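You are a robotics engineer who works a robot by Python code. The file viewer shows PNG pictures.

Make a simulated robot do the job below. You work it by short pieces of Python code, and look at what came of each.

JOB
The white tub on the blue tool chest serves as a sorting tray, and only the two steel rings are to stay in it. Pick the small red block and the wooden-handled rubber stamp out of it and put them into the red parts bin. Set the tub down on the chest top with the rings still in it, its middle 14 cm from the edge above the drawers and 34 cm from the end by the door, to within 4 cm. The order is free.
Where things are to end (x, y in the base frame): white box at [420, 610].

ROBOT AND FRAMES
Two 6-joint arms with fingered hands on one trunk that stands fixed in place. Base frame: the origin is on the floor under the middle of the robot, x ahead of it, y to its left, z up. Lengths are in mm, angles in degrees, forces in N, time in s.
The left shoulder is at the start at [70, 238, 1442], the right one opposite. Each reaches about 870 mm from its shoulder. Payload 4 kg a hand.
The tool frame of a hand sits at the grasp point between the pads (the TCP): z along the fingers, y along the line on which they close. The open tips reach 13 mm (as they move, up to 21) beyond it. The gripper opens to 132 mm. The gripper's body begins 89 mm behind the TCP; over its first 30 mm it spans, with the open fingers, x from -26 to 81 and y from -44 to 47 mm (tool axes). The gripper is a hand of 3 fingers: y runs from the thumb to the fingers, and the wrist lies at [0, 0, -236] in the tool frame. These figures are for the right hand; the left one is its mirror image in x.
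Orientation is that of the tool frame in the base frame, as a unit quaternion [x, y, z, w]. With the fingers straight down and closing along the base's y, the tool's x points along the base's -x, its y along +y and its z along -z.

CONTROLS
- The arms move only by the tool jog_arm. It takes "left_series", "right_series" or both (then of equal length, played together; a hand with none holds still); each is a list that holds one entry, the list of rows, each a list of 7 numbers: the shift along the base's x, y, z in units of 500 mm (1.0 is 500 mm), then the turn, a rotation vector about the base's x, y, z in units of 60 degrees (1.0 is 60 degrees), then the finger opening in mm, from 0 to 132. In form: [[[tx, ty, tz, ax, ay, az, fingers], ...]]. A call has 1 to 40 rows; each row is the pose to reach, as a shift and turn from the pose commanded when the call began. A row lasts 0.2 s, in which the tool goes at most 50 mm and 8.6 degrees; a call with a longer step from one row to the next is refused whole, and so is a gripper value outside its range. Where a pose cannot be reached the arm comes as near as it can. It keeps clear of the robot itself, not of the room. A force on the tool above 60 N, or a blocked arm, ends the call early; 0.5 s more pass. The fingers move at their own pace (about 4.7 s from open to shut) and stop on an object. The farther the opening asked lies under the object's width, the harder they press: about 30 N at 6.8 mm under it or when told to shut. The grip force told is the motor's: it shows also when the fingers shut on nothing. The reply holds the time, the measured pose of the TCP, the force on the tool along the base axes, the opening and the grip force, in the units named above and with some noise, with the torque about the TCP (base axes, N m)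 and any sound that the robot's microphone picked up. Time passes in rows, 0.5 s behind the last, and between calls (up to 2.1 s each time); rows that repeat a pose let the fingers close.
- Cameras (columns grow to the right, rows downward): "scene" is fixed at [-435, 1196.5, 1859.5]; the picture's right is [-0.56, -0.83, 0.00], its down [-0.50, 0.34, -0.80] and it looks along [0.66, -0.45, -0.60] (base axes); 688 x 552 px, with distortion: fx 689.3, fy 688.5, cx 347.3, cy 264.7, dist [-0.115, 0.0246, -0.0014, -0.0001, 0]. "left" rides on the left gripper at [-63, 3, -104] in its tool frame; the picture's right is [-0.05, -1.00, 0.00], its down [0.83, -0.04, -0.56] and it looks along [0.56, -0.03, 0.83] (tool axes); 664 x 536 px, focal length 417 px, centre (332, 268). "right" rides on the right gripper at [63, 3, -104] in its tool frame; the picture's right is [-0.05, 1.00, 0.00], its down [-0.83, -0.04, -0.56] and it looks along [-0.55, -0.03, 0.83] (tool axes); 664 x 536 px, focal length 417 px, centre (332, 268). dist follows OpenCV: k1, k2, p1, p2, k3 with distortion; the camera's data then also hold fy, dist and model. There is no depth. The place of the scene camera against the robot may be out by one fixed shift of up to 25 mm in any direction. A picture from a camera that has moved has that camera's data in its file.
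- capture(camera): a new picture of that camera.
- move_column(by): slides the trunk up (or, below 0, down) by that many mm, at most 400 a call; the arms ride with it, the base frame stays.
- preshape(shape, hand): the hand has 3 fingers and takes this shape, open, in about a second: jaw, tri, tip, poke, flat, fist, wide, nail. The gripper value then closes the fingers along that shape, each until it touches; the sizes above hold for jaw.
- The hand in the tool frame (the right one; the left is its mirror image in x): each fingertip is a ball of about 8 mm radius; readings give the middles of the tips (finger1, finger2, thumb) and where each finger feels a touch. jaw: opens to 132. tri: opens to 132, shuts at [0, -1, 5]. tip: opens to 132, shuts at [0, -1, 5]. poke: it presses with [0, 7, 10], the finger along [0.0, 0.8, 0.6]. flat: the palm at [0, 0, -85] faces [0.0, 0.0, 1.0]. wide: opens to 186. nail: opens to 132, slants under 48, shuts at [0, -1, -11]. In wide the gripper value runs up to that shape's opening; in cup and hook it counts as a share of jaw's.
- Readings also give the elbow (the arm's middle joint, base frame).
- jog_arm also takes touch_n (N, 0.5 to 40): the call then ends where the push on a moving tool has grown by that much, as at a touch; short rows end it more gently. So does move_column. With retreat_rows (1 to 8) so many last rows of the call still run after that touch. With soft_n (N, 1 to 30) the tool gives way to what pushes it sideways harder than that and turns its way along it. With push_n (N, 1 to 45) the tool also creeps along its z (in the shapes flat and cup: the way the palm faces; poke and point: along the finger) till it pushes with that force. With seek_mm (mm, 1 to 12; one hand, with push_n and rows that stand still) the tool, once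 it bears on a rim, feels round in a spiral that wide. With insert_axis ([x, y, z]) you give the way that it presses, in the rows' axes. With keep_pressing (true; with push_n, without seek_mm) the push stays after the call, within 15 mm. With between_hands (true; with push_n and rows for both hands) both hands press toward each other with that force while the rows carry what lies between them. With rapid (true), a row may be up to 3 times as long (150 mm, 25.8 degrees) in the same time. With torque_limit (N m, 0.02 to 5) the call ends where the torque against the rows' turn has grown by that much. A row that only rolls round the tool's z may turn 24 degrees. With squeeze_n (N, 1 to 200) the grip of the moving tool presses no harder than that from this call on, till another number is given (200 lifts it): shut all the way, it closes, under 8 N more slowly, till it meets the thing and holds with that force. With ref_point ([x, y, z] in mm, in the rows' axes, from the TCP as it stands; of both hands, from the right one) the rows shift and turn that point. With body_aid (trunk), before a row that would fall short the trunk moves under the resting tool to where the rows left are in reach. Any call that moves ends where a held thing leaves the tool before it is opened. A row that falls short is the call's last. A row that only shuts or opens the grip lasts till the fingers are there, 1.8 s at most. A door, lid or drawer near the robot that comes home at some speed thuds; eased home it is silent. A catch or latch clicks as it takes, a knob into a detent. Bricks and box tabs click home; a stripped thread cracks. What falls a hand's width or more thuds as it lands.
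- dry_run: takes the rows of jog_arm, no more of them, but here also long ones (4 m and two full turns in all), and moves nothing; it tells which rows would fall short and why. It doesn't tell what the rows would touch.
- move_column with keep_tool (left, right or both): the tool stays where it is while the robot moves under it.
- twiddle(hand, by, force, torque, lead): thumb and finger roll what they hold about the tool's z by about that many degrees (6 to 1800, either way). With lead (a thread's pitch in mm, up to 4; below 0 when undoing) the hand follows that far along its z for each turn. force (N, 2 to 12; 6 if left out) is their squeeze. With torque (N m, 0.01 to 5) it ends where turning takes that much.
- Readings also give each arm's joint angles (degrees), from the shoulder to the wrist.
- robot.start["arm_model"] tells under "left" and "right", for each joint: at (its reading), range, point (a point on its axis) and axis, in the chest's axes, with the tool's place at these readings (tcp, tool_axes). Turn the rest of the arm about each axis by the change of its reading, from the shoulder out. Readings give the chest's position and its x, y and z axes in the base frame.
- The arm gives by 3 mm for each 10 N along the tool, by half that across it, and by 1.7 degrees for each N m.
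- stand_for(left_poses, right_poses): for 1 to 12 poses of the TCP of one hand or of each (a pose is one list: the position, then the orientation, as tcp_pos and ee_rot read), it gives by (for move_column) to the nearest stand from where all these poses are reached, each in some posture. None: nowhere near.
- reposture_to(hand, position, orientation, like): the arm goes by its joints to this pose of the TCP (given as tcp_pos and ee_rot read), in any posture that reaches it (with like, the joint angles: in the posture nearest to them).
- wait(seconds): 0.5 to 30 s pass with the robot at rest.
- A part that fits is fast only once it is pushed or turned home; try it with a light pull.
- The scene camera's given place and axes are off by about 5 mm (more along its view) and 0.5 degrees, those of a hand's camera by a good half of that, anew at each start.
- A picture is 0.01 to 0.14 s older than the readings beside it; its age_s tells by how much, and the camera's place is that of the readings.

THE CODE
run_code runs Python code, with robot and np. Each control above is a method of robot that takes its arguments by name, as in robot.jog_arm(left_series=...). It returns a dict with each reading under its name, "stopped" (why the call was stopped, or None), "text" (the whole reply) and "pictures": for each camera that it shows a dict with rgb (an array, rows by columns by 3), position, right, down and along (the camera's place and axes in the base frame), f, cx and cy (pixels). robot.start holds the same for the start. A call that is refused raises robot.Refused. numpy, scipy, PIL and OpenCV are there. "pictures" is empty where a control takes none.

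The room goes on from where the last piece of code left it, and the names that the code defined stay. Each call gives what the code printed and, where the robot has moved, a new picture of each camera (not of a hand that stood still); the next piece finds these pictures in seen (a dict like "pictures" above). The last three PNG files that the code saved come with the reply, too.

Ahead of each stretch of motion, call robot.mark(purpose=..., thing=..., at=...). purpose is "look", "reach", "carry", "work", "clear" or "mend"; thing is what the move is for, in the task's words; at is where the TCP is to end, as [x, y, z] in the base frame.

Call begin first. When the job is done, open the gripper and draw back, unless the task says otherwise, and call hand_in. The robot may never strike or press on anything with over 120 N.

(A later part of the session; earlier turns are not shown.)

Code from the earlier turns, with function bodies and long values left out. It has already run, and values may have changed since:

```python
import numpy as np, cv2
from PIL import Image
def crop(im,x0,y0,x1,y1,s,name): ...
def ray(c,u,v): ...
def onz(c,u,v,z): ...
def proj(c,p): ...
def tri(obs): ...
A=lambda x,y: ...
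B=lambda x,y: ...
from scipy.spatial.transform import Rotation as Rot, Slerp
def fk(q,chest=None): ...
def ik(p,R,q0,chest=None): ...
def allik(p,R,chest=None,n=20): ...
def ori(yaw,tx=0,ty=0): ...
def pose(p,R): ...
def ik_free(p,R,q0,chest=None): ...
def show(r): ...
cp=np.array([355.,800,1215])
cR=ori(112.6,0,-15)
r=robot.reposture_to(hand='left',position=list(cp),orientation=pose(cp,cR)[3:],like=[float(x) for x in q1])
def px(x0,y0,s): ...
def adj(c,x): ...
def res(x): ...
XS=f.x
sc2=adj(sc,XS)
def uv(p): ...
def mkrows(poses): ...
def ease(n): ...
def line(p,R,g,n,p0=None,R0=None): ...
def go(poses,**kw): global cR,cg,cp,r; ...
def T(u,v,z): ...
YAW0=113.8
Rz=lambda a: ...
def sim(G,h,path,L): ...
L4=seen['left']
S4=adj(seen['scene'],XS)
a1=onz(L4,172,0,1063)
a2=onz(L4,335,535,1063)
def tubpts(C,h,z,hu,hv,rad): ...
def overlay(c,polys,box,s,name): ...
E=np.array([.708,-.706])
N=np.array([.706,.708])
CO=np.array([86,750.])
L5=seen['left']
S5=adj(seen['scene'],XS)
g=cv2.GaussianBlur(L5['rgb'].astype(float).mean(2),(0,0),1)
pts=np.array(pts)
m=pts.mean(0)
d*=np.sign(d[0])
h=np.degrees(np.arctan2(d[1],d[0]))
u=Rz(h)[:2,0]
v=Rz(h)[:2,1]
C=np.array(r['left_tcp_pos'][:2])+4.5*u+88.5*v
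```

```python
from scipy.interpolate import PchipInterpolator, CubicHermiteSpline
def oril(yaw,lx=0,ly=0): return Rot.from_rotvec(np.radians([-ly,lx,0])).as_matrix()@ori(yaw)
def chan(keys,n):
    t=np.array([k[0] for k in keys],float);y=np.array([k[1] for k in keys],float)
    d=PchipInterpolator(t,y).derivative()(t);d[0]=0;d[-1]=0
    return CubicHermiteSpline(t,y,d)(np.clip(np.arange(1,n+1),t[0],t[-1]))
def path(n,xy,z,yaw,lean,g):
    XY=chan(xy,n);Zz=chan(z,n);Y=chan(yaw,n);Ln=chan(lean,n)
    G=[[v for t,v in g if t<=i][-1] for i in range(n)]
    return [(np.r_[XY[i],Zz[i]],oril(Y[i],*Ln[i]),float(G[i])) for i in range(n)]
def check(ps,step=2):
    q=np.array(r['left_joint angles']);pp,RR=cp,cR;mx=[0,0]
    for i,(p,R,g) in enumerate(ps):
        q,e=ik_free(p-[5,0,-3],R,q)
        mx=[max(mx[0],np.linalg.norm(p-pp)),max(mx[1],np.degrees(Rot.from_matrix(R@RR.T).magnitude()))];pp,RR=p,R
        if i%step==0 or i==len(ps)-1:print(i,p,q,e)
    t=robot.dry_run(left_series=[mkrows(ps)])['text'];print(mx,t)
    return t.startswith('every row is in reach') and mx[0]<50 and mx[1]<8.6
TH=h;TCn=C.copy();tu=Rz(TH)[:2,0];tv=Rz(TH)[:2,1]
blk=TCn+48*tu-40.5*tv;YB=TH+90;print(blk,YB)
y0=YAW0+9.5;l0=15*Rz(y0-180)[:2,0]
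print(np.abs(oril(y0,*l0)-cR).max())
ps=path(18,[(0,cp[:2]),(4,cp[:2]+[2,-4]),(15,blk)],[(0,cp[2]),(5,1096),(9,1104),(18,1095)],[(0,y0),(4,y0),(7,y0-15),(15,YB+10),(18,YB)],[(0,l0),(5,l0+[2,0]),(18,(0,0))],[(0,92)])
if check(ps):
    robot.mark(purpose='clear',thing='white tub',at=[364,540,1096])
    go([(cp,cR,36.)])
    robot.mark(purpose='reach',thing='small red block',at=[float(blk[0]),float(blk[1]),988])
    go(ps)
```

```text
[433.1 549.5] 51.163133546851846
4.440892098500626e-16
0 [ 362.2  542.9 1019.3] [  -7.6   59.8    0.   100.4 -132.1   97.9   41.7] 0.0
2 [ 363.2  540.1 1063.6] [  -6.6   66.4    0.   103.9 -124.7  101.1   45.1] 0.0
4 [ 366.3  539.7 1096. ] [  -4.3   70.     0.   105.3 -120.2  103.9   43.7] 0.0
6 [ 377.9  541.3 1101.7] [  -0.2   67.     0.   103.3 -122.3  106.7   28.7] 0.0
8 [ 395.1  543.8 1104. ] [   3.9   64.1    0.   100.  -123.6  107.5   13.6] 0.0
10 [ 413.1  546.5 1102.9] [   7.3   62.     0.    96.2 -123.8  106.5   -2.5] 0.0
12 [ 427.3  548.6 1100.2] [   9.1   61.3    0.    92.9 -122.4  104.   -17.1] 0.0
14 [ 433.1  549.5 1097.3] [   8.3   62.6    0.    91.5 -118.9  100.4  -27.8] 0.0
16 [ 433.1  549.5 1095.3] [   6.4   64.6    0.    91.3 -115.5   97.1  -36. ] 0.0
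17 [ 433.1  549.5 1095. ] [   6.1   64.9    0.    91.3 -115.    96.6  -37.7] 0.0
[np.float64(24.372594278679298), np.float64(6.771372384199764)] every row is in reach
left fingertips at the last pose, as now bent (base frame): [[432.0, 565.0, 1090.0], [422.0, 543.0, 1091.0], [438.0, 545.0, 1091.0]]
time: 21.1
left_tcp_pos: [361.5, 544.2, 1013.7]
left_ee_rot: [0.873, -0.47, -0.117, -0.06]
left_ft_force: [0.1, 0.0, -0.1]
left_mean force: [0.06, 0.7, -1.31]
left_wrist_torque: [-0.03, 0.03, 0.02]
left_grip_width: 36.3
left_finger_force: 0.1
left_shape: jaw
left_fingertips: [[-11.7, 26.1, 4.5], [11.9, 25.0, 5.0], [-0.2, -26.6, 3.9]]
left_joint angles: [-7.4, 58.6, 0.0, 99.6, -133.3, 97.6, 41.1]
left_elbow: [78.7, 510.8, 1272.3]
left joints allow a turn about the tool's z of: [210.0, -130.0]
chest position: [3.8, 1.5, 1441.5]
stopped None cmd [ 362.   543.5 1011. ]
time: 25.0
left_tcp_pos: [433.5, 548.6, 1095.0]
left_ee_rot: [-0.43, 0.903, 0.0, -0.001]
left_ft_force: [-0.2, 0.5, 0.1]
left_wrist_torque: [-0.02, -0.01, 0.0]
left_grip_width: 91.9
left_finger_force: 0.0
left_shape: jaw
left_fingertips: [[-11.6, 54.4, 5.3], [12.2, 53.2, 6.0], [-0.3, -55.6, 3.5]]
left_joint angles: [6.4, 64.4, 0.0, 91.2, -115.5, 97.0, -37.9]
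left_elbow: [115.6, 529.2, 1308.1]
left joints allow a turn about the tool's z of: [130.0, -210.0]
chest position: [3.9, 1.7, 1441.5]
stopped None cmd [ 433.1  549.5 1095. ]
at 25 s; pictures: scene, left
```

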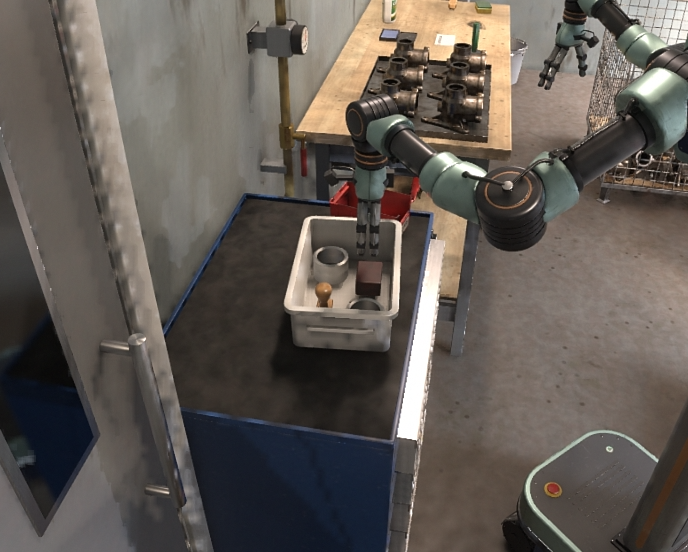

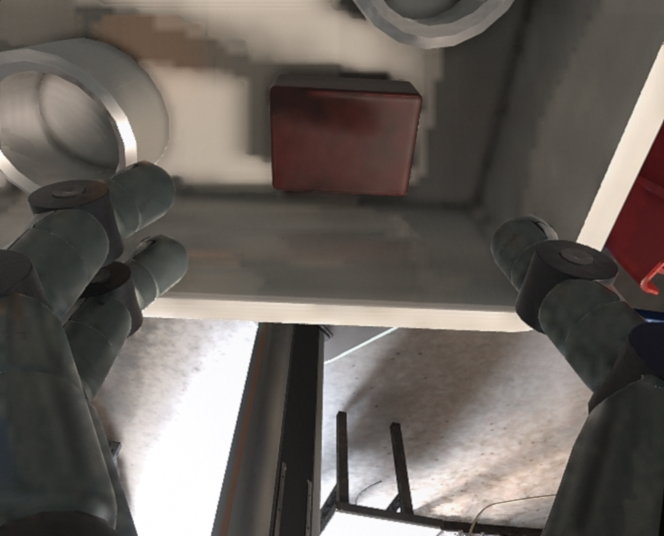

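```python
L6=seen['left'];S6=adj(seen['scene'],XS)
cs=[onz(L6,*p,1001) for p in[(270.5,85),(422.5,95),(407,196),(273,190)]]
print(cs,np.mean(cs,0),[np.linalg.norm(cs[i]-cs[i-1]) for i in range(4)],[np.degrees(np.arctan2(*(cs[j]-cs[i])[1::-1])) for i,j in[(0,1),(3,2)]])
print(tri([(L6,407,196),(L5,451,437)]),tri([(L6,270.5,85),(L5,568,241)]))
for z in[963,967,971]:print(z,onz(L6,280,73,z),onz(L6,409,81,z))
print('bin corner',tri([(L6,642,287),(sc2,*B(587,347))]))
crop(L6['rgb'],560,100,664,330,4,'a.png');crop(S6['rgb'],270,160,450,360,5,'b.png')
```

```text
[array([ 427.1,  588.3, 1001. ]), array([ 479.4,  545.2, 1001. ]), array([ 449.1,  507. , 1001. ]), array([ 395.7,  549.8, 1001. ])] [ 437.8  547.6 1001. ] [np.float64(49.68223875783228), np.float64(67.71353679697675), np.float64(48.738334679214255), np.float64(68.41316856162238)] [np.float64(-39.45791573374554), np.float64(-38.66050956253221)]
(array([448.8, 506.9, 997.5]), [1.3, 1.3]) (array([426.3, 588.8, 998.4]), [0.7, 0.7])
963 [426.6 587.4 963. ] [478.8 544.8 963. ]
967 [427.3 587.6 967. ] [478.6 545.7 967. ]
971 [428.  587.8 971. ] [478.5 546.7 971. ]
bin corner (array([ 522. ,  411.4, 1032.1]), [0.1, 0.1])
at 25 s; pictures: a.png, b.png
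```

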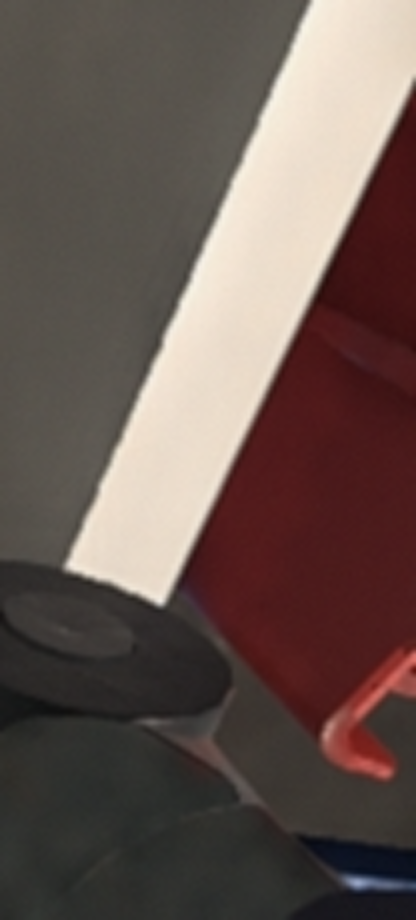

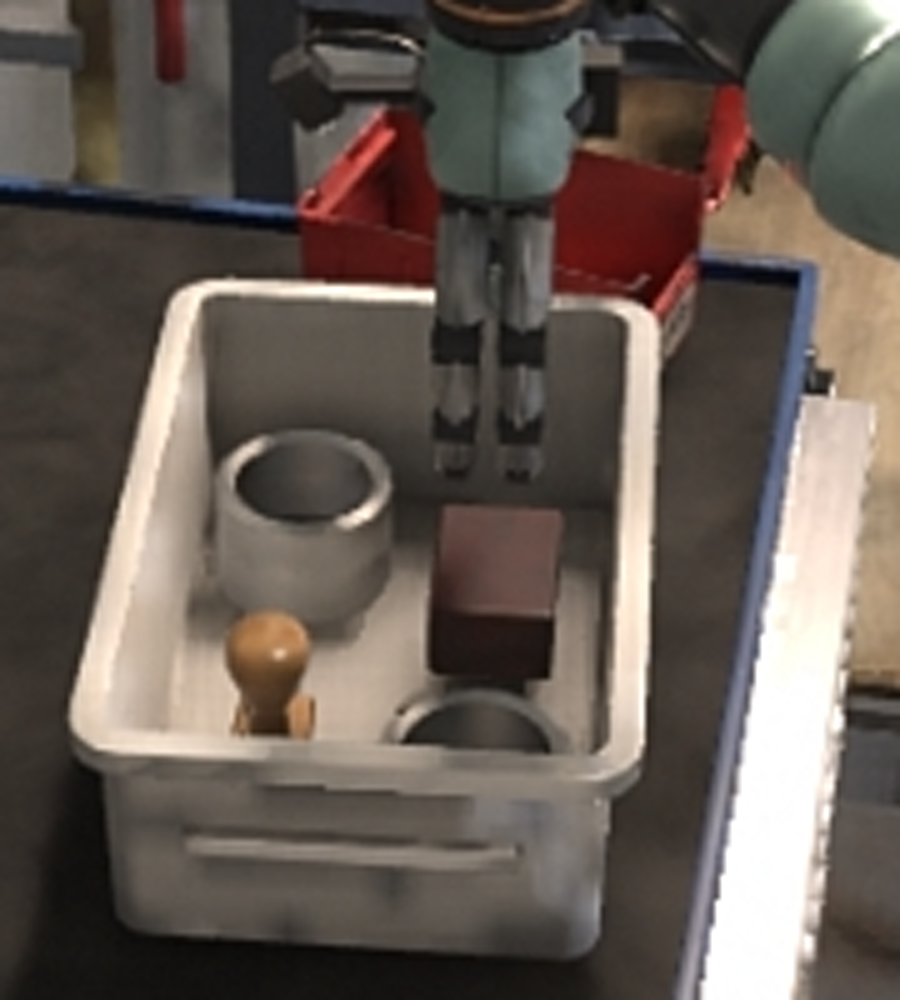

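```python
robot.mark(purpose='reach',thing='small red block',at=[437,548,991])
ps=line([437,548,991],oril(51),92.,6)
go(ps+[(ps[-1][0],ps[-1][1],55.)])
```

```text
time: 27.7
left_tcp_pos: [436.1, 548.4, 991.0]
left_ee_rot: [-0.431, 0.902, 0.0, -0.002]
left_ft_force: [-0.9, 1.0, 0.4]
left_wrist_torque: [-0.03, -0.01, -0.01]
left_grip_width: 63.2
left_finger_force: 29.9
left_shape: jaw
left_fingertips: [[-11.7, 38.8, 5.1], [11.9, 38.9, 5.4], [0.8, -42.1, 4.6]]
left_touch: [[-11.8, 34.0, 5.0], [12.4, 33.6, 4.8], [0.1, -35.4, 4.2]]
left_joint angles: [6.7, 50.6, 0.0, 80.9, -129.8, 91.0, -45.9]
left_elbow: [121.9, 483.4, 1245.1]
left joints allow a turn about the tool's z of: [120.0, -210.0]
chest position: [3.5, 2.2, 1442.0]
stopped None cmd [437. 548. 991.]
at 28 s; pictures: scene, left
```

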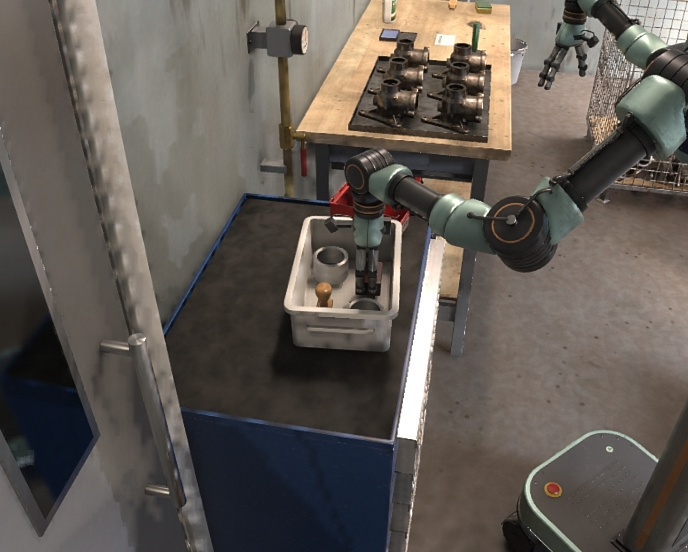

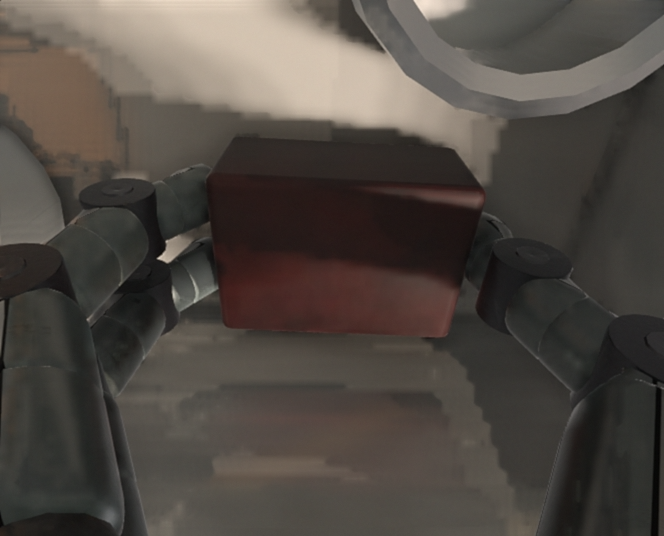

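```python
BC=np.array([618,413.5]);BH=32.5;ba=Rz(BH)[:2,0];bb=Rz(BH)[:2,1]
tg=BC-8*ba+12*bb;print(tg)
q=np.array(r['left_joint angles'])
for l in[(0,0),(0,3),(0,-3),(-3,0)]:
    print(l,[ik_free(np.r_[tg,z]-[5,0,-3],oril(122.5,*l),[44,21,0,50,-160,96,20]) for z in(1085,991)])
ps=path(17,[(0,cp[:2]),(3.5,cp[:2]),(16,tg)],[(0,cp[2]),(5,1108),(8,1116),(12,1110),(17,1082)],[(0,51),(4,51),(8,73),(17,122.5)],[(0,(0,0)),(5,(0,0)),(15,(-1,3))],[(0,55)])
ok=check(ps)
if ok:
    robot.mark(purpose='carry',thing='small red block',at=[float(tg[0]),float(tg[1]),992])
    go(ps)
```

```text
[604.8 419.3]
(0, 0) [(array([  44.3,   21.7,    0. ,   63.1, -163.8,  108.8,   22.3]), 0.0), (array([  41.6,   19.5,    0. ,   51. , -165.5,   94.2,   20.3]), 0.0)]
(0, 3) [(array([  44.9,   22.8,    0. ,   61.4, -160.1,  108.5,   22.2]), 0.0), (array([  42.5,   20.5,    0. ,   48.9, -162.1,   93.9,   19.3]), 0.0)]
(0, -3) [(array([  43.7,   20.4,    0. ,   64.6, -167.6,  109. ,   22.3]), 0.0), (array([  40.8,   18.4,    0. ,   52.8, -169.1,   94.4,   21.2]), 0.0)]
(-3, 0) [(array([  41.5,   22.7,    0. ,   67.5, -161.6,  107.4,   23.6]), 0.0), (array([  38.3,   20.3,    0. ,   56.3, -163.5,   93.2,   21.4]), 0.0)]
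0 [ 437.   548.  1002.4] [   6.4   52.2    0.    82.5 -128.2   91.8  -45. ] 0.0
2 [ 437.   548.  1063.6] [   6.7   59.7    0.    88.5 -120.5   96.   -40.3] 0.0
4 [ 443.7  542.9 1108. ] [  10.7   61.9    0.    91.  -117.9  101.2  -35.7] 0.0
6 [ 469.1  523.4 1114.9] [  19.    53.5    0.    89.  -126.5  108.3  -24.3] 0.0
8 [ 505.9  495.2 1115.5] [  27.6   43.3    0.    84.4 -137.4  113.2  -14.7] 0.0
10 [ 545.7  464.6 1112.2] [  35.    34.2    0.    77.9 -147.3  114.4   -3.4] 0.0
12 [ 580.4  438.  1105.6] [  40.8   27.6    0.    70.5 -154.6  112.6    8.8] 0.0
14 [ 601.8  421.7 1090.7] [  43.7   23.8    0.    64.2 -158.7  109.1   18.5] 0.0
16 [ 604.8  419.3 1082. ] [  43.8   23.1    0.    62.7 -159.4  107.6   22.6] 0.0
[np.float64(33.554374575255), np.float64(7.280470451477841)] every row is in reach
left fingertips at the last pose, as now bent (base frame): [[566.0, 408.0, 1077.0], [579.0, 388.0, 1078.0], [641.0, 441.0, 1077.0]]
time: 31.6
left_tcp_pos: [606.4, 420.0, 1081.9]
left_ee_rot: [0.877, -0.48, 0.021, 0.021]
left_ft_force: [0.0, 0.2, -9.6]
left_wrist_torque: [0.01, 0.03, 0.01]
left_grip_width: 62.9
left_finger_force: 29.9
left_shape: jaw
left_fingertips: [[-11.7, 38.8, 5.1], [11.9, 38.9, 5.4], [0.8, -42.1, 4.6]]
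left_touch: [[-11.9, 34.5, 4.2], [12.6, 34.1, 4.4], [-0.3, -35.2, 3.9]]
left_joint angles: [43.7, 23.2, 0.0, 63.0, -159.1, 107.6, 22.7]
left_elbow: [297.7, 363.4, 1249.4]
left joints allow a turn about the tool's z of: [190.0, -150.0]
chest position: [5.1, 1.9, 1441.6]
stopped None cmd [ 604.8  419.3 1082. ]
at 32 s; pictures: scene, left
```

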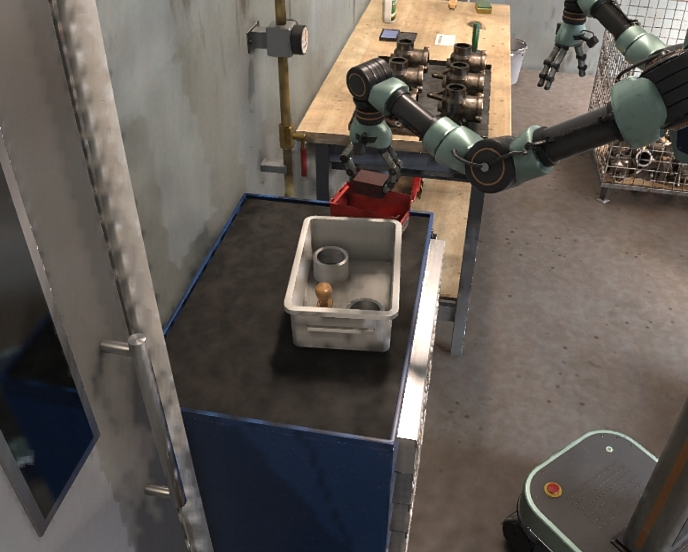

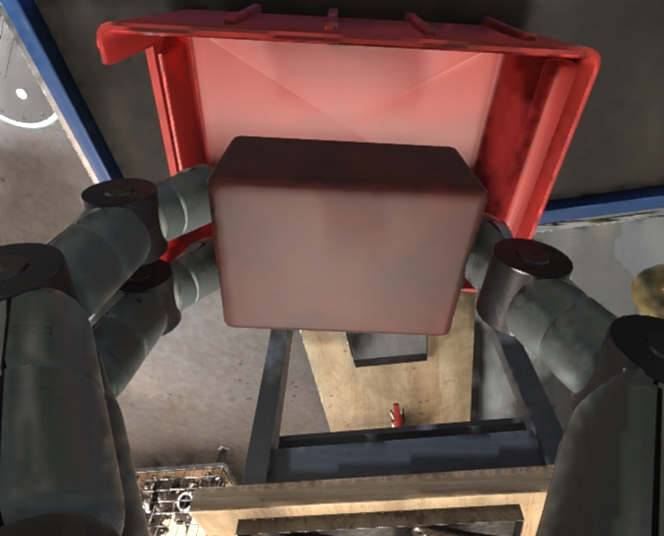

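```python
L7=seen['left'];S7=adj(seen['scene'],XS)
crop(L7['rgb'],80,0,620,320,2,'a.png')
def ab(p):return np.array([(p[:2]-BC)@ba,(p[:2]-BC)@bb])
for o in([(L7,99,26),(sc2,*B(587,347)),(L6,642,287)],[(L7,599,52),(sc2,*B(180,252))]):
    p,e=tri(o);print(p,e,ab(p))
for n,pp,z in[('near rim outer',[(110,21),(585,47)],1032),('near rim inner',[(150,35),(575,58)],1032),('back lip inner',[(547,58),(507,220)],1028),('back outer',[(601,60),(533,232)],1032),('far rim',[(470,290)],1032),('floor',[(192,40),(206,160),(503,56),(473,168)],967),('front wall top',[(147,50),(168,175),(162,50),(179,170)],1000),('front return',[(102,64),(110,64)],1032)]:
    print(n,[ab(onz(L7,*p,z)) for p in pp])
print('block',[ab(onz(L7,*p,z)) for p,z in[((208,177),1089),((487,191),1089),((448,335),1091),((225,325),1091)]],ab(np.array(r['left_tcp_pos'])))
```

```text
[ 518.1  417.4 1036.9] [1.8, 2.2, 2.4] [-82.1  57. ]
[ 645.5  502.8 1040.5] [0.6, 0.6] [71.2 60.5]
near rim outer [array([-80.3,  59.6]), array([70.3, 60.5])]
near rim inner [array([-68.5,  56.4]), array([68.4, 57.2])]
back lip inner [array([61.2, 56.1]), array([66.7, -5.7])]
back outer [array([76.9, 57.1]), array([77.2, -8.5])]
far rim [array([ 59. , -41.4])]
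floor [array([-75.3,  45.1]), array([-76.4, -12.8]), array([68.4, 46.3]), array([68.5, -8.8])]
front wall top [array([-83.5,  46. ]), array([-85. ,  -7.1]), array([-77.5,  46.3]), array([-79.4,  -4.2])]
front return [array([-86.3,  46.9]), array([-83.6,  47.1])]
block [array([-38.2,  35.5]), array([29.5, 35.9]), array([ 30.1, -11.9]), array([-38.5, -12.4])] [-6.3 11.7]
at 32 s; pictures: a.png
```

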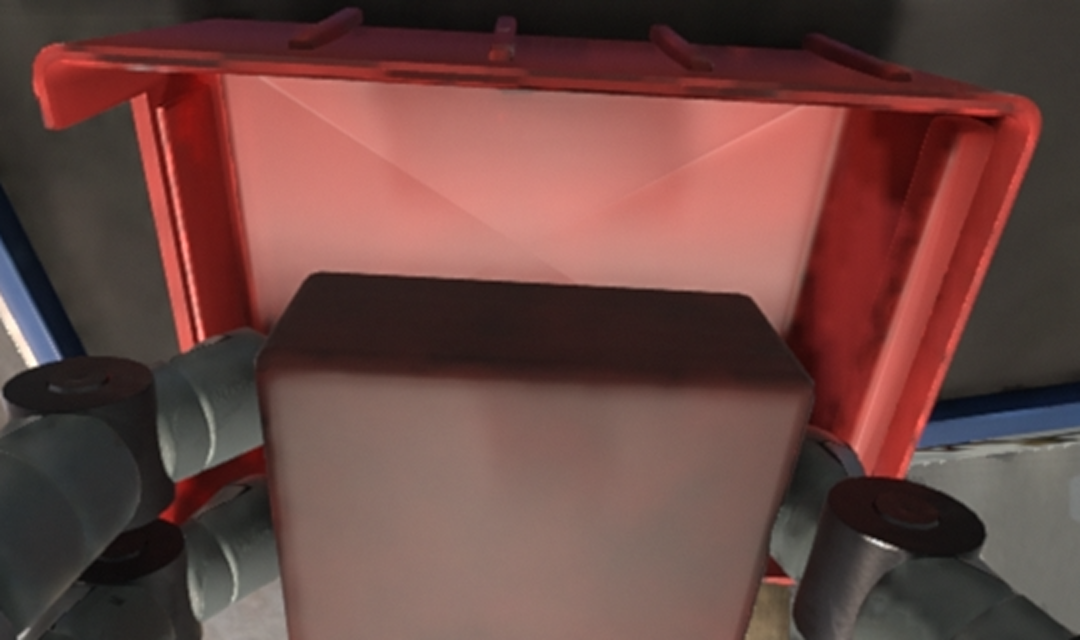

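```python
tg=BC-11*ba+13*bb
robot.mark(purpose='carry',thing='small red block',at=[float(tg[0]),float(tg[1]),991])
ps=line(np.r_[tg,1001],oril(122.5,-1,2),55.,6)
if check(ps,5):
    go(ps)
    if r['stopped'] is None:
        go([(np.r_[tg,z],cR,55.) for z in(998,995,992.5,990,987.5,985)],touch_n=6)
```

```text
0 [ 604.6  419.3 1076. ] [  43.4   23.     0.    62.3 -159.5  106.8   22.5] 0.0
5 [ 601.7  418.6 1001. ] [  40.1   20.9    0.    54.7 -161.9   96.    20.7] 0.0
[np.float64(19.51485488141083), np.float64(0.24073768534704584)] every row is in reach
left fingertips at the last pose, as now bent (base frame): [[563.0, 407.0, 996.0], [576.0, 387.0, 997.0], [637.0, 441.0, 997.0]]
time: 33.9
left_tcp_pos: [602.5, 416.5, 999.8]
left_ee_rot: [0.876, -0.482, 0.018, 0.013]
left_ft_force: [0.4, 0.4, -9.9]
left_wrist_torque: [0.03, 0.02, -0.03]
left_grip_width: 62.9
left_finger_force: 30.0
left_shape: jaw
left_fingertips: [[-11.7, 38.8, 5.1], [11.9, 38.9, 5.4], [0.8, -42.1, 4.6]]
left_touch: [[-12.2, 34.8, 4.7], [11.8, 34.1, 5.1], [0.8, -35.8, 3.7]]
left_joint angles: [39.6, 21.0, 0.0, 55.7, -161.4, 96.2, 21.0]
left_elbow: [285.0, 352.0, 1231.5]
left joints allow a turn about the tool's z of: [190.0, -150.0]
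chest position: [5.3, 1.7, 1441.5]
stopped None cmd [ 601.7  418.6 1001. ]
time: 35.8
left_tcp_pos: [601.5, 416.6, 991.7]
left_ee_rot: [0.876, -0.482, 0.018, 0.012]
left_ft_force: [0.2, 0.6, -6.2]
left_wrist_torque: [0.08, 0.02, 0.0]
left_grip_width: 62.9
left_finger_force: 29.3
left_shape: jaw
left_fingertips: [[-12.1, 38.0, 5.3], [11.9, 38.9, 5.4], [0.8, -42.1, 4.6]]
left_touch: [[-11.4, 33.6, 5.3], [12.1, 33.6, 5.2], [0.1, -36.2, 3.4]]
left_joint angles: [39.6, 20.7, 0.0, 54.0, -161.8, 94.4, 20.6]
left_elbow: [284.3, 352.7, 1231.5]
left joints allow a turn about the tool's z of: [190.0, -150.0]
chest position: [6.3, 2.0, 1441.6]
stopped in row 6 (left hand): the force on the tool changed by as much as was asked; the commanded pose now lies on the row's line, as far along as the tool got
stopped stopped in row 6 (left hand): the force on the tool changed by as much as was asked; the commanded pose now lies on the row's line, as far along as the tool got cmd [601.5 416.6 991.7]
at 36 s; pictures: scene, left
```

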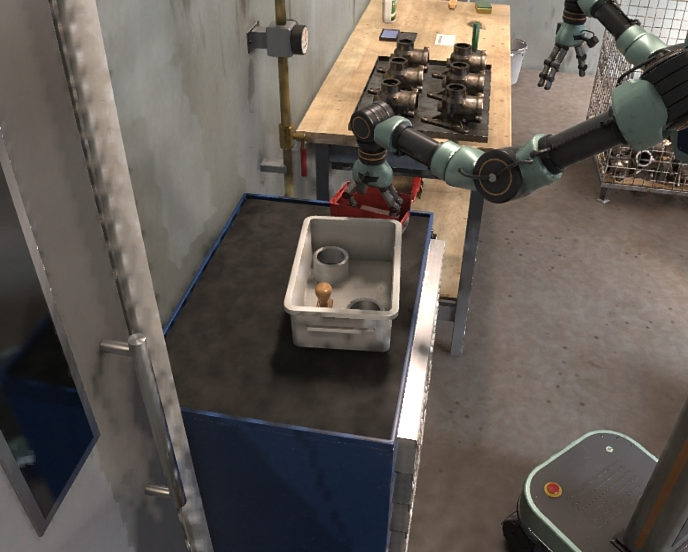

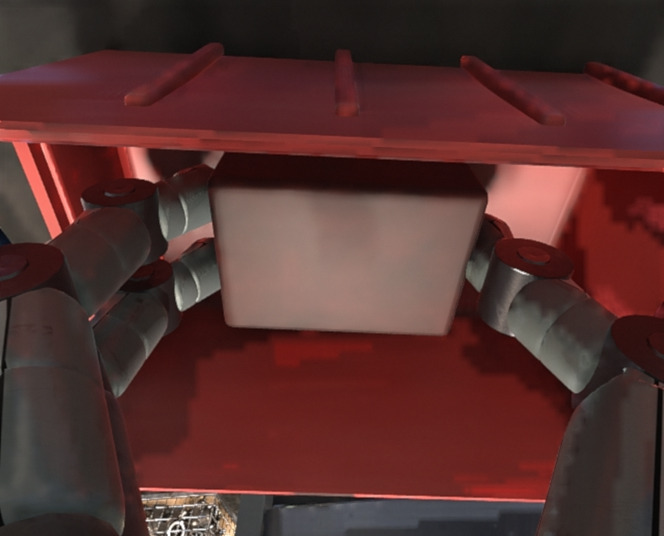

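```python
L8=seen['left']
cp=np.r_[tg,991.7];cR=oril(122.5,-1,2)
E6=px(270,160,5)
kn=onz(S6,*E6(267,654),1033);kn0=onz(sc2,*A(338,498),1033);print(kn,kn0)
for z in(1032,1037):print(z,[ab(onz(L8,*p,z)) for p in[(100,145),(600,169),(140,489),(540,501)]],[ab(onz(L7,*p,z)) for p in[(150,35),(575,58),(470,290)]])
YS=67.2;LP=np.array([-8.,1]);LS=Rz(18.7)[:2,:2]@LP
RS=oril(YS,*LS);sp=kn-RS@[0,2,4.5];hv=sp-RS[:,2]*60;print(sp,hv)
print(ik_free(np.r_[BC+43*ba+9*bb,1037]-[5,0,-3],oril(48.5,*LP),[44,21,0,50,-160,96,-50]))
ps=path(19,[(0,cp[:2]),(3,cp[:2]),(19,hv[:2])],[(0,cp[2]),(5,1097),(9,1108),(19,hv[2])],[(0,122.5),(3,122.5),(19,YS)],[(0,(-1,2)),(4,(-1,2)),(19,LS)],[(0,74),(5,56)])
if check(ps):
    robot.mark(purpose='clear',thing='small red block',at=[float(cp[0]),float(cp[1]),1097])
    go([(cp,cR,74.)])
    robot.mark(purpose='reach',thing='wooden-handled rubber stamp',at=[float(x) for x in sp])
    go(ps)
```

```text
[ 402.   676.1 1033. ] [ 449.   887.9 1033. ]
1032 [array([-46.8,  56.5]), array([27.6, 56.7]), array([-63.7, -46.9]), array([ 54.3, -46.4])] [array([-68.5,  56.4]), array([68.4, 57.2]), array([ 59. , -41.4])]
1037 [array([-44. ,  58.4]), array([24.2, 58.6]), array([-59.5, -36.3]), array([ 48.6, -35.9])] [array([-66.5,  57.2]), array([65.8, 57.9]), array([ 56.7, -37.3])]
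[ 403.2  675.2 1037.7] [ 394.9  673.5 1097.1]
(array([  47.4,   22.2,    0. ,   47.7, -162.1,   89.6,  -56.2]), 0.0)
0 [ 601.7  418.6 1001.9] [  40.1   21.     0.    54.9 -161.8   96.1   20.8] 0.0
2 [ 601.7  418.6 1056.5] [  41.6   22.4    0.    62.1 -160.6  104.6   22.4] 0.0
4 [ 592.9  429.5 1097. ] [  42.2   25.1    0.    67.5 -158.   110.6   20.9] 0.0
6 [ 569.4  458.4 1104.9] [  38.3   30.8    0.    72.8 -152.1  111.7   15.1] 0.0
8 [ 536.3  499.2 1108. ] [  32.    39.7    0.    78.  -142.6  109.9    7.3] 0.0
10 [ 498.3  546.1 1106.9] [  23.    51.2    0.    81.5 -130.3  103.5   -1.8] 0.0
12 [ 460.4  592.9 1104.2] [  10.8   64.7    0.    82.7 -116.    92.2  -11.9] 0.0
14 [ 427.3  633.7 1100.9] [ -8.6  82.1   0.   81.8 -96.6  73.6 -22.4] 0.0
16 [ 403.8  662.6 1098.2] [-19.1  90.    0.   76.6 -84.7  65.6 -34.9] 8.9
18 [ 394.9  673.5 1097.1] [-19.7  90.    0.   74.1 -83.3  65.6 -40.1] 12.4
[np.float64(30.642640572131782), np.float64(5.230621201722153)] left hand would fall short: row 16, 17, 18, 19 (row 16: the arm can't take that pose from this posture; short by 7.0 mm and 1.0 degrees; the last pose is in reach with the trunk moved by 50.0 mm; with body_aid the robot looks for a place from which the rows are in reach)
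left fingertips at the last pose, as now bent (base frame): [[366.0, 699.0, 1087.0], [356.0, 677.0, 1085.0], [434.0, 657.0, 1097.0]]
at 36 s; pictures: scene
```

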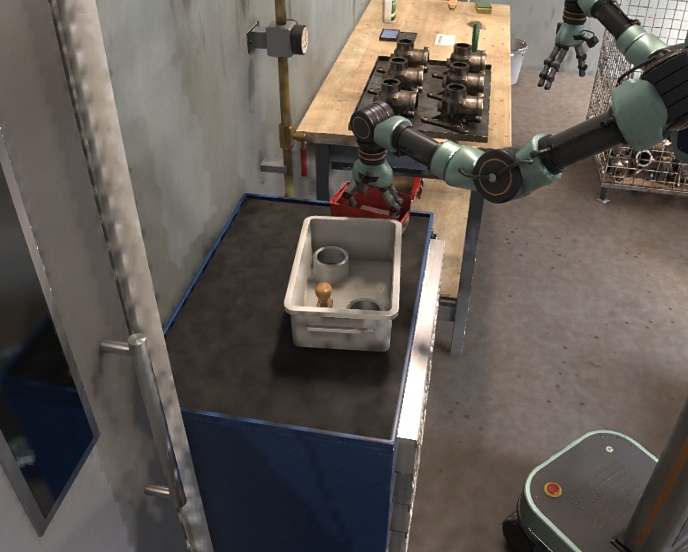

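```python
for LP in[(0,5),(-1,4.5),(-2,4),(-3,3.5),(0,7)]:
    LS=Rz(18.7)[:2,:2]@LP
    print(LP,ik_free(np.r_[BC+43*ba+14*bb,1037]-[5,0,-3],oril(48.5,*LP),[44,21,0,50,-160,96,-50]))
    for z in(1037,1095):print('   ',ik_free(np.r_[403,676,z]-[5,0,-3],oril(67.2,*LS),[0,70,0,70,-110,80,-40]))
for l in[(0,0),(4,0),(6,0)]:print(ik_free(np.r_[415,668,1160]-[5,0,-3],oril(67.2,*l),[0,70,0,70,-110,80,-40]))
```

```text
(0, 5) (array([  68. ,   21.2,    0. ,   10.7, -167.4,   81.9,  -63.4]), 0.7)
    (array([  11.3,   63.6,    0. ,   58.6, -113.5,   87.4,  -50.9]), 0.0)
    (array([   9.1,   70.9,    0. ,   64.4, -106.1,   90.6,  -46.9]), 0.0)
(-1, 4.5) (array([  61.6,   21.5,    0. ,   22.6, -165.4,   86.6,  -61.6]), 0.0)
    (array([   8.9,   64.7,    0. ,   60.5, -111.8,   85.5,  -49.7]), 0.0)
    (array([   6. ,   72.7,    0. ,   66.2, -103.7,   87.9,  -45.6]), 0.0)
(-2, 4) (array([  58.2,   21.7,    0. ,   28.7, -164.3,   88.3,  -60.6]), 0.0)
    (array([   6.5,   65.9,    0. ,   62.3, -110.2,   83.4,  -48.4]), 0.0)
    (array([   2.7,   74.7,    0. ,   67.9, -101.1,   85. ,  -44.4]), 0.0)
(-3, 3.5) (array([  55.7,   21.9,    0. ,   33.2, -163.6,   89.2,  -59.7]), 0.0)
    (array([   4. ,   67.2,    0. ,   64.1, -108.6,   81.2,  -47.2]), 0.0)
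    (array([ -1. ,  77. ,   0. ,  69.5, -98.2,  81.6, -43.3]), 0.0)
(0, 7) (array([  67.9,   21.9,    0. ,   10.7, -165.3,   82.2,  -64.3]), 2.8)
    (array([  12.5,   63.3,    0. ,   56.4, -112.2,   87.8,  -52.9]), 0.0)
    (array([  10.2,   70.5,    0. ,   62.4, -105. ,   91.1,  -48.6]), 0.0)
(array([  14.3,   73.7,    0. ,   71.8, -109.9,   98.6,  -40.5]), 0.0)
(array([  23.4,   67. ,    0. ,   68. , -121.1,  107.2,  -44. ]), 0.0)
(array([  27. ,   64.4,    0. ,   66. , -126.2,  110.5,  -45.9]), 0.0)
at 36 s; pictures: none, as the robot has not moved
```

```python
LP=np.array([-3.5,5]);LS=Rz(18.7)[:2,:2]@LP
RS=oril(YS,*LS);sp=kn-RS@[0,2,4.5]+[2,-1,0];hv=sp+[0,2,58];print(sp,hv)
print(ik_free(np.r_[BC+43*ba+14*bb,1037]-[5,0,-3],oril(48.5,*LP),[44,21,0,50,-160,96,-50]))
ps=path(18,[(0,cp[:2]),(3,cp[:2]),(18,hv[:2])],[(0,cp[2]),(5,1097),(9,1108),(18,hv[2])],[(0,122.5),(3,122.5),(18,YS)],[(0,(-1,2)),(4,(-1,2)),(18,(-2,3.5))],[(0,74),(5,56)])
if check(ps):
    robot.mark(purpose='clear',thing='small red block',at=[float(cp[0]),float(cp[1]),1097])
    go([(cp,cR,74.)])
    robot.mark(purpose='reach',thing='wooden-handled rubber stamp',at=[float(x) for x in sp])
    go(ps)
```

```text
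[ 405.4  674.7 1037.7] [ 405.4  676.7 1095.7]
(array([  55.8,   22.5,    0. ,   32.7, -161.7,   88.9,  -60.3]), 0.0)
0 [ 601.7  418.6 1001.9] [  40.1   21.     0.    54.9 -161.8   96.1   20.8] 0.0
2 [ 601.7  418.6 1056.5] [  41.6   22.4    0.    62.1 -160.6  104.6   22.4] 0.0
4 [ 592.2  431.1 1097. ] [  42.2   25.3    0.    67.4 -157.8  110.6   20.5] 0.0
6 [ 567.3  463.8 1104.9] [  38.8   31.5    0.    71.5 -151.3  111.8   13.4] 0.0
8 [ 532.6  509.4 1108. ] [  33.4   40.5    0.    74.6 -141.6  110.4    3.4] 0.0
10 [ 493.8  560.5 1106.4] [  26.5   50.9    0.    75.3 -130.4  105.8   -8.9] 0.0
12 [ 456.3  609.7 1102.9] [  18.8   60.6    0.    73.1 -119.7   99.1  -22.8] 0.0
14 [ 425.8  649.8 1098.9] [  12.2   67.6    0.    69.4 -111.3   93.1  -35.9] 0.0
16 [ 407.9  673.4 1096.1] [   8.5   71.     0.    66.2 -106.8   89.8  -44.5] 0.0
17 [ 405.4  676.7 1095.7] [   8.1   71.4    0.    65.7 -106.2   89.4  -45.8] 0.0
[np.float64(32.399054489908636), np.float64(5.525600224356499)] every row is in reach
left fingertips at the last pose, as now bent (base frame): [[375.0, 702.0, 1087.0], [365.0, 680.0, 1088.0], [444.0, 660.0, 1093.0]]
time: 37.5
left_tcp_pos: [601.0, 417.1, 990.7]
left_ee_rot: [0.876, -0.482, 0.018, 0.013]
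left_ft_force: [-0.5, 0.2, 0.6]
left_mean force: [0.07, 0.11, -1.09]
left_wrist_torque: [0.03, 0.01, -0.02]
left_grip_width: 73.3
left_finger_force: 0.0
left_shape: jaw
left_fingertips: [[-12.1, 44.0, 5.1], [11.9, 44.7, 5.0], [-0.4, -45.5, 4.2]]
left_joint angles: [39.8, 20.7, 0.0, 53.4, -161.8, 94.2, 20.4]
left_elbow: [284.6, 350.4, 1230.5]
left joints allow a turn about the tool's z of: [190.0, -150.0]
chest position: [5.5, 0.5, 1441.5]
stopped None cmd [601.7 418.6 991.7]
time: 41.9
left_tcp_pos: [406.5, 674.9, 1094.9]
left_ee_rot: [-0.554, 0.832, -0.034, -0.003]
left_ft_force: [-0.3, 0.0, 0.1]
left_wrist_torque: [0.01, -0.02, -0.01]
left_grip_width: 55.5
left_finger_force: 0.1
left_shape: jaw
left_fingertips: [[-12.3, 35.2, 4.3], [12.5, 36.1, 4.7], [0.5, -36.8, 3.7]]
left_joint angles: [7.8, 71.2, 0.0, 66.3, -106.5, 89.2, -45.1]
left_elbow: [115.8, 542.4, 1342.8]
left joints allow a turn about the tool's z of: [120.0, -210.0]
chest position: [4.6, 2.3, 1441.2]
stopped None cmd [ 405.4  676.7 1095.7]
at 42 s; pictures: scene, left
```

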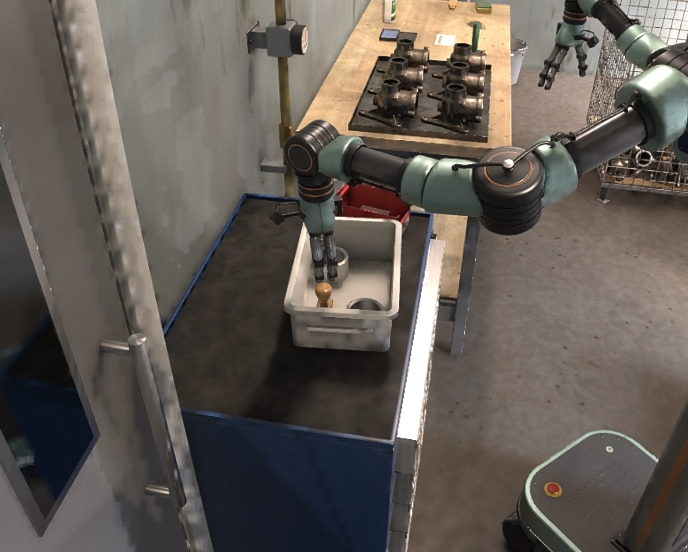

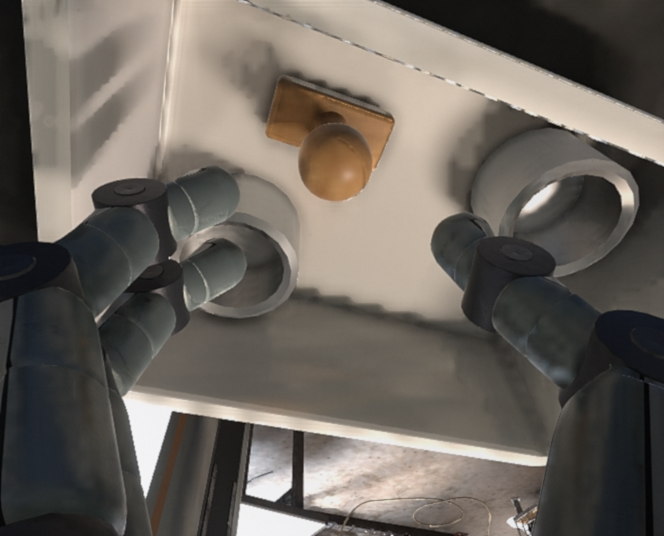

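```python
L9=seen['left'];S9=adj(seen['scene'],XS)
crop(L9['rgb'],250,60,410,215,6,'a.png')
print(tri([(L9,335,162.5),(S6,*E6(267,654))]))
for z in(1030,1033,1036):print(onz(L9,335,162.5,z),np.linalg.norm(onz(L9,298,162.5,z)-onz(L9,372,162.5,z)))
for z in(982,986):
    cs=[onz(L9,*p,z) for p in[(279,77),(395,119),(375,171),(265,135)]]
    print(cs,np.mean(cs,0),[np.linalg.norm(cs[i]-cs[i-1]) for i in range(4)],[np.degrees(np.arctan2(*(cs[j]-cs[i])[1::-1])) for i,j in[(0,1),(3,2)]])
```

```text
(array([ 409.8,  671.9, 1025.5]), [0.5, 0.5])
[ 410.3  674.3 1030. ] 30.43499819679115
[ 410.5  675.5 1033. ] 29.87621610015478
[ 410.8  676.7 1036. ] 29.31743400351847
[array([395.6, 703.8, 982. ]), array([442.1, 665.8, 982. ]), array([425. , 642.7, 982. ]), array([377.9, 681.2, 982. ])] [410.1 673.4 982. ] [np.float64(28.64901190644158), np.float64(60.03093692749463), np.float64(28.77420337233743), np.float64(60.7923941590824)] [np.float64(-39.17342062849013), np.float64(-39.267895985915835)]
[array([396.1, 704.5, 986. ]), array([441.8, 667.3, 986. ]), array([425. , 644.6, 986. ]), array([378.8, 682.3, 986. ])] [410.4 674.7 986. ] [np.float64(28.106930318807784), np.float64(58.895063002660265), np.float64(28.229752977402093), np.float64(59.642112339610705)] [np.float64(-39.17342062849011), np.float64(-39.26789598591599)]
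at 42 s; pictures: a.png
```

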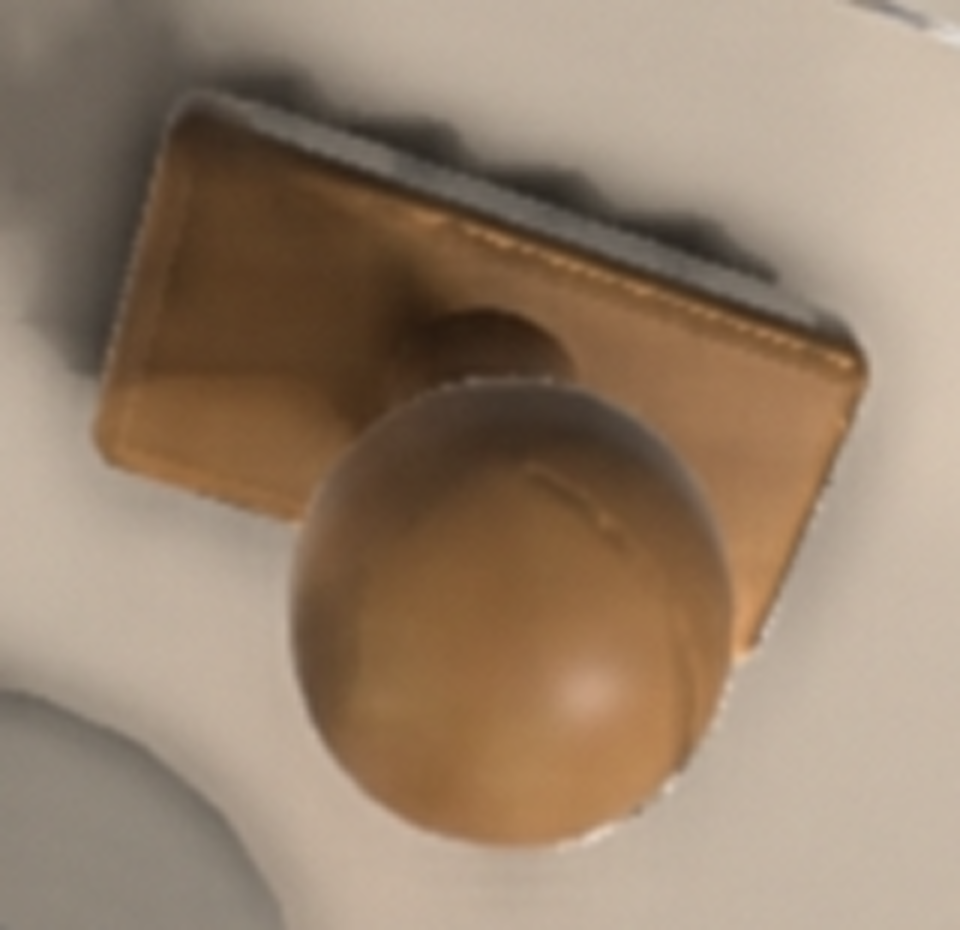

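```python
kn=np.array([410,673.5,1028]);sp=kn-RS@[0,1.5,4.5]-[.3,-1.3,-.8];print(sp)
robot.mark(purpose='reach',thing='wooden-handled rubber stamp',at=[float(x) for x in sp])
ps=line(sp,RS,46.,5)
go(ps+[(sp,RS,10.)],squeeze_n=14)
```

```text
[ 410.7  674.5 1033.4]
time: 44.4
left_tcp_pos: [410.7, 671.9, 1030.8]
left_ee_rot: [-0.554, 0.831, -0.049, 0.016]
left_ft_force: [-0.5, -0.3, 0.0]
left_wrist_torque: [0.0, 0.01, 0.01]
left_grip_width: 26.4
left_finger_force: 9.7
left_shape: jaw
left_fingertips: [[-11.7, 17.3, 2.9], [11.9, 20.6, 4.7], [0.3, -19.3, 3.2]]
left_touch: [[-6.6, 12.9, 6.4], [9.0, 15.8, 6.0], [1.7, -13.8, 3.5]]
left_joint angles: [7.2, 64.6, 0.0, 61.7, -110.5, 82.0, -48.9]
left_elbow: [116.9, 529.0, 1310.5]
left joints allow a turn about the tool's z of: [120.0, -220.0]
chest position: [4.6, 2.3, 1441.2]
stopped None cmd [ 410.7  674.5 1033.4]
at 44 s; pictures: scene, left
```

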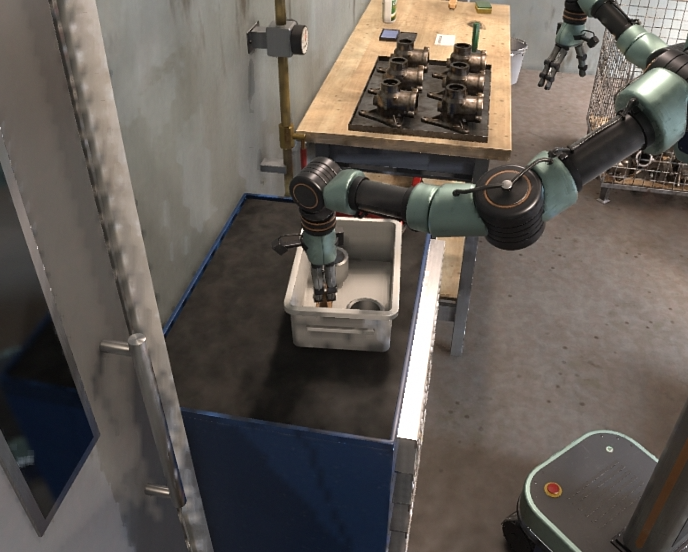

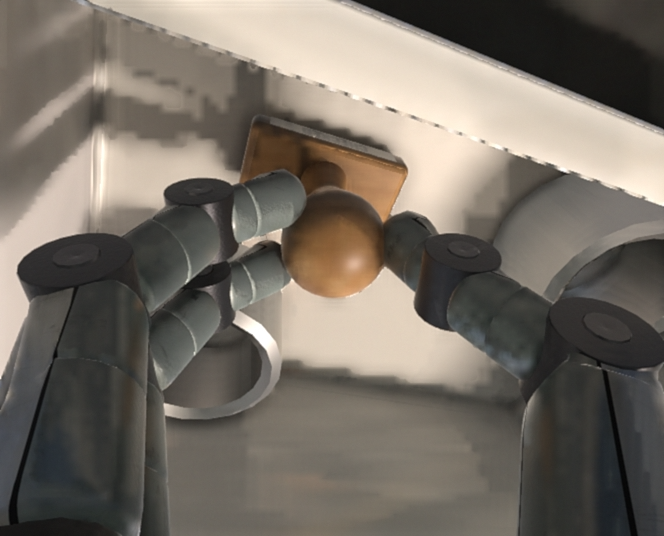

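```python
L10=seen['left'];r10=r
print(tri([(L9,335,162.5),(L10,334,242)]),tri([(L9,279,77),(L10,254,120)]),tri([(L9,395,119),(L10,409,168)]))
tg=BC+42*ba+14*bb+[0,1.5]
ps=path(19,[(0,cp[:2]),(2,cp[:2]),(19,tg)],[(0,cp[2]),(6,1143),(10,1155),(15,1146),(19,1122)],[(0,YS),(3,YS),(19,48.9)],[(0,LS),(2,LS),(8,(-3.5,3.5)),(19,LP)],[(0,10)])
if check(ps):
    robot.mark(purpose='carry',thing='wooden-handled rubber stamp',at=[float(tg[0]),float(tg[1]),1032])
    go(ps)
```

```text
(array([ 411. ,  672.2, 1025.3]), [1.2, 1.2]) (array([395.3, 701.4, 972.1]), [1.3, 1.3]) (array([442.4, 670.5, 993.8]), [1.4, 1.4])
0 [ 410.7  674.5 1040.9] [   6.6   66.2    0.    62.5 -108.8   82.3  -48.5] 0.0
2 [ 413.   672.3 1084.5] [   4.9   71.9    0.    66.9 -103.4   84.4  -45.1] 0.0
4 [ 430.1  655.9 1131.5] [  11.8   72.     0.    70.4 -106.1   92.4  -41.9] 0.0
6 [ 459.8  627.5 1147.6] [  23.1   63.9    0.    71.5 -117.1  101.6  -41.8] 0.0
8 [ 497.5  591.4 1154. ] [  32.5   54.5    0.    71.  -128.3  108.   -43.5] 0.0
10 [ 538.7  552.  1154.5] [  40.3   45.     0.    68.2 -139.   111.2  -46.7] 0.0
12 [ 578.7  513.7 1151.2] [  46.8   36.6    0.    63.  -148.2  111.4  -50.4] 0.0
14 [ 613.   480.9 1146. ] [  52.2   30.1    0.    56.2 -155.1  109.2  -53.7] 0.0
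16 [ 636.9  458.  1132.6] [  55.8   25.9    0.    49.3 -159.2  105.3  -56. ] 0.0
18 [ 645.9  449.4 1122. ] [  57.    24.3    0.    45.6 -160.7  102.7  -57. ] 0.0
[np.float64(28.699411792385934), np.float64(1.7104528569511563)] every row is in reach
left fingertips at the last pose, as now bent (base frame): [[641.0, 469.0, 1115.0], [623.0, 453.0, 1114.0], [661.0, 436.0, 1120.0]]
time: 48.8
left_tcp_pos: [646.8, 447.9, 1120.7]
left_ee_rot: [-0.412, 0.91, -0.051, 0.007]
left_ft_force: [0.7, 0.3, -0.4]
left_wrist_torque: [0.0, 0.0, 0.02]
left_grip_width: 26.4
left_finger_force: 9.9
left_shape: jaw
left_fingertips: [[-11.7, 17.3, 2.9], [11.9, 20.6, 4.7], [0.3, -19.3, 3.2]]
left_touch: [[-7.4, 13.7, 6.1], [8.7, 16.1, 6.3], [1.2, -13.7, 3.7]]
left_joint angles: [57.4, 24.1, 0.0, 45.0, -161.0, 102.4, -57.2]
left_elbow: [332.7, 367.0, 1311.0]
left joints allow a turn about the tool's z of: [110.0, -230.0]
chest position: [5.4, 1.1, 1442.0]
stopped None cmd [ 645.9  449.4 1122. ]
at 49 s; pictures: scene, left
```

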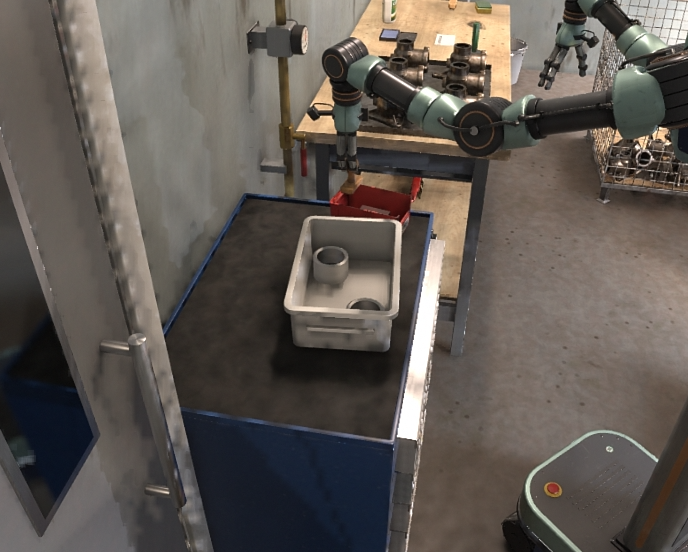

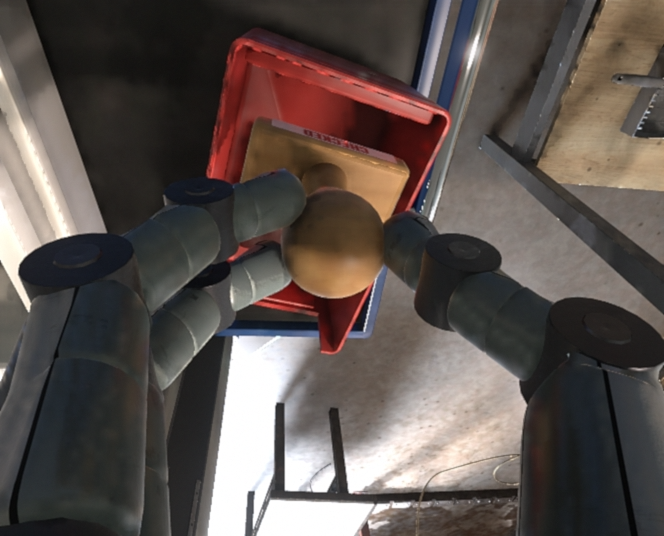

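```python
L11=seen['left'];S11=adj(seen['scene'],XS)
crop(L11['rgb'],200,15,470,235,4,'a.png');crop(S11['rgb'],310,130,430,230,8,'b.png')
for n,pp,z in[('back outer',[(245,38),(447,111)],1037),('lip inner',[(250,64),(428,128)],1032),('lip inner',[(250,64),(428,128)],1027),('near',[(232,45),(207,175)],1037),('far',[(451,120),(338,352)],1037),('stamp',[(256,121),(410,171),(240,183),(391,216)],1073),('knob',[(334,243)],1116)]:
    print(n,[ab(onz(L11,*p,z)) for p in pp])
print('tcp',ab(np.array(r['left_tcp_pos'])),'cmd',ab(cp))
print('block',[ab(onz(L8,*p,z)) for p,z in[((210,177),999),((488,191),999),((448,335),1000),((225,325),1000)]])
print('lip from L7',[ab(onz(L7,557,62,z)) for z in(1027,1032)],[ab(onz(L7,507,225,z)) for z in(1027,1032)])
```

```text
back outer [array([78.3, 53.1]), array([ 78.6, -36.8])]
lip inner [array([69. , 49.3]), array([ 68.3, -34.1])]
lip inner [array([68.1, 49.4]), array([ 67.4, -36.2])]
near [array([74.4, 57.3]), array([18.5, 57.3])]
far [array([ 75.7, -40.5]), array([-77.3, -41.5])]
stamp [array([59.7, 42.5]), array([ 59. , -17.7]), array([35.5, 42.9]), array([ 38.9, -18.6])]
knob [array([44.4, 13. ])]
tcp [42.8 13.5] cmd [42.8 15.3]
block [array([-41.1,  37.1]), array([25.7, 37. ]), array([ 26.1, -10.9]), array([-42.2, -10.6])]
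lip from L7 [array([65.4, 54.9]), array([63. , 55.7])] [array([67.9, -8.7]), array([65.4, -5.8])]
at 49 s; pictures: a.png, b.png
```

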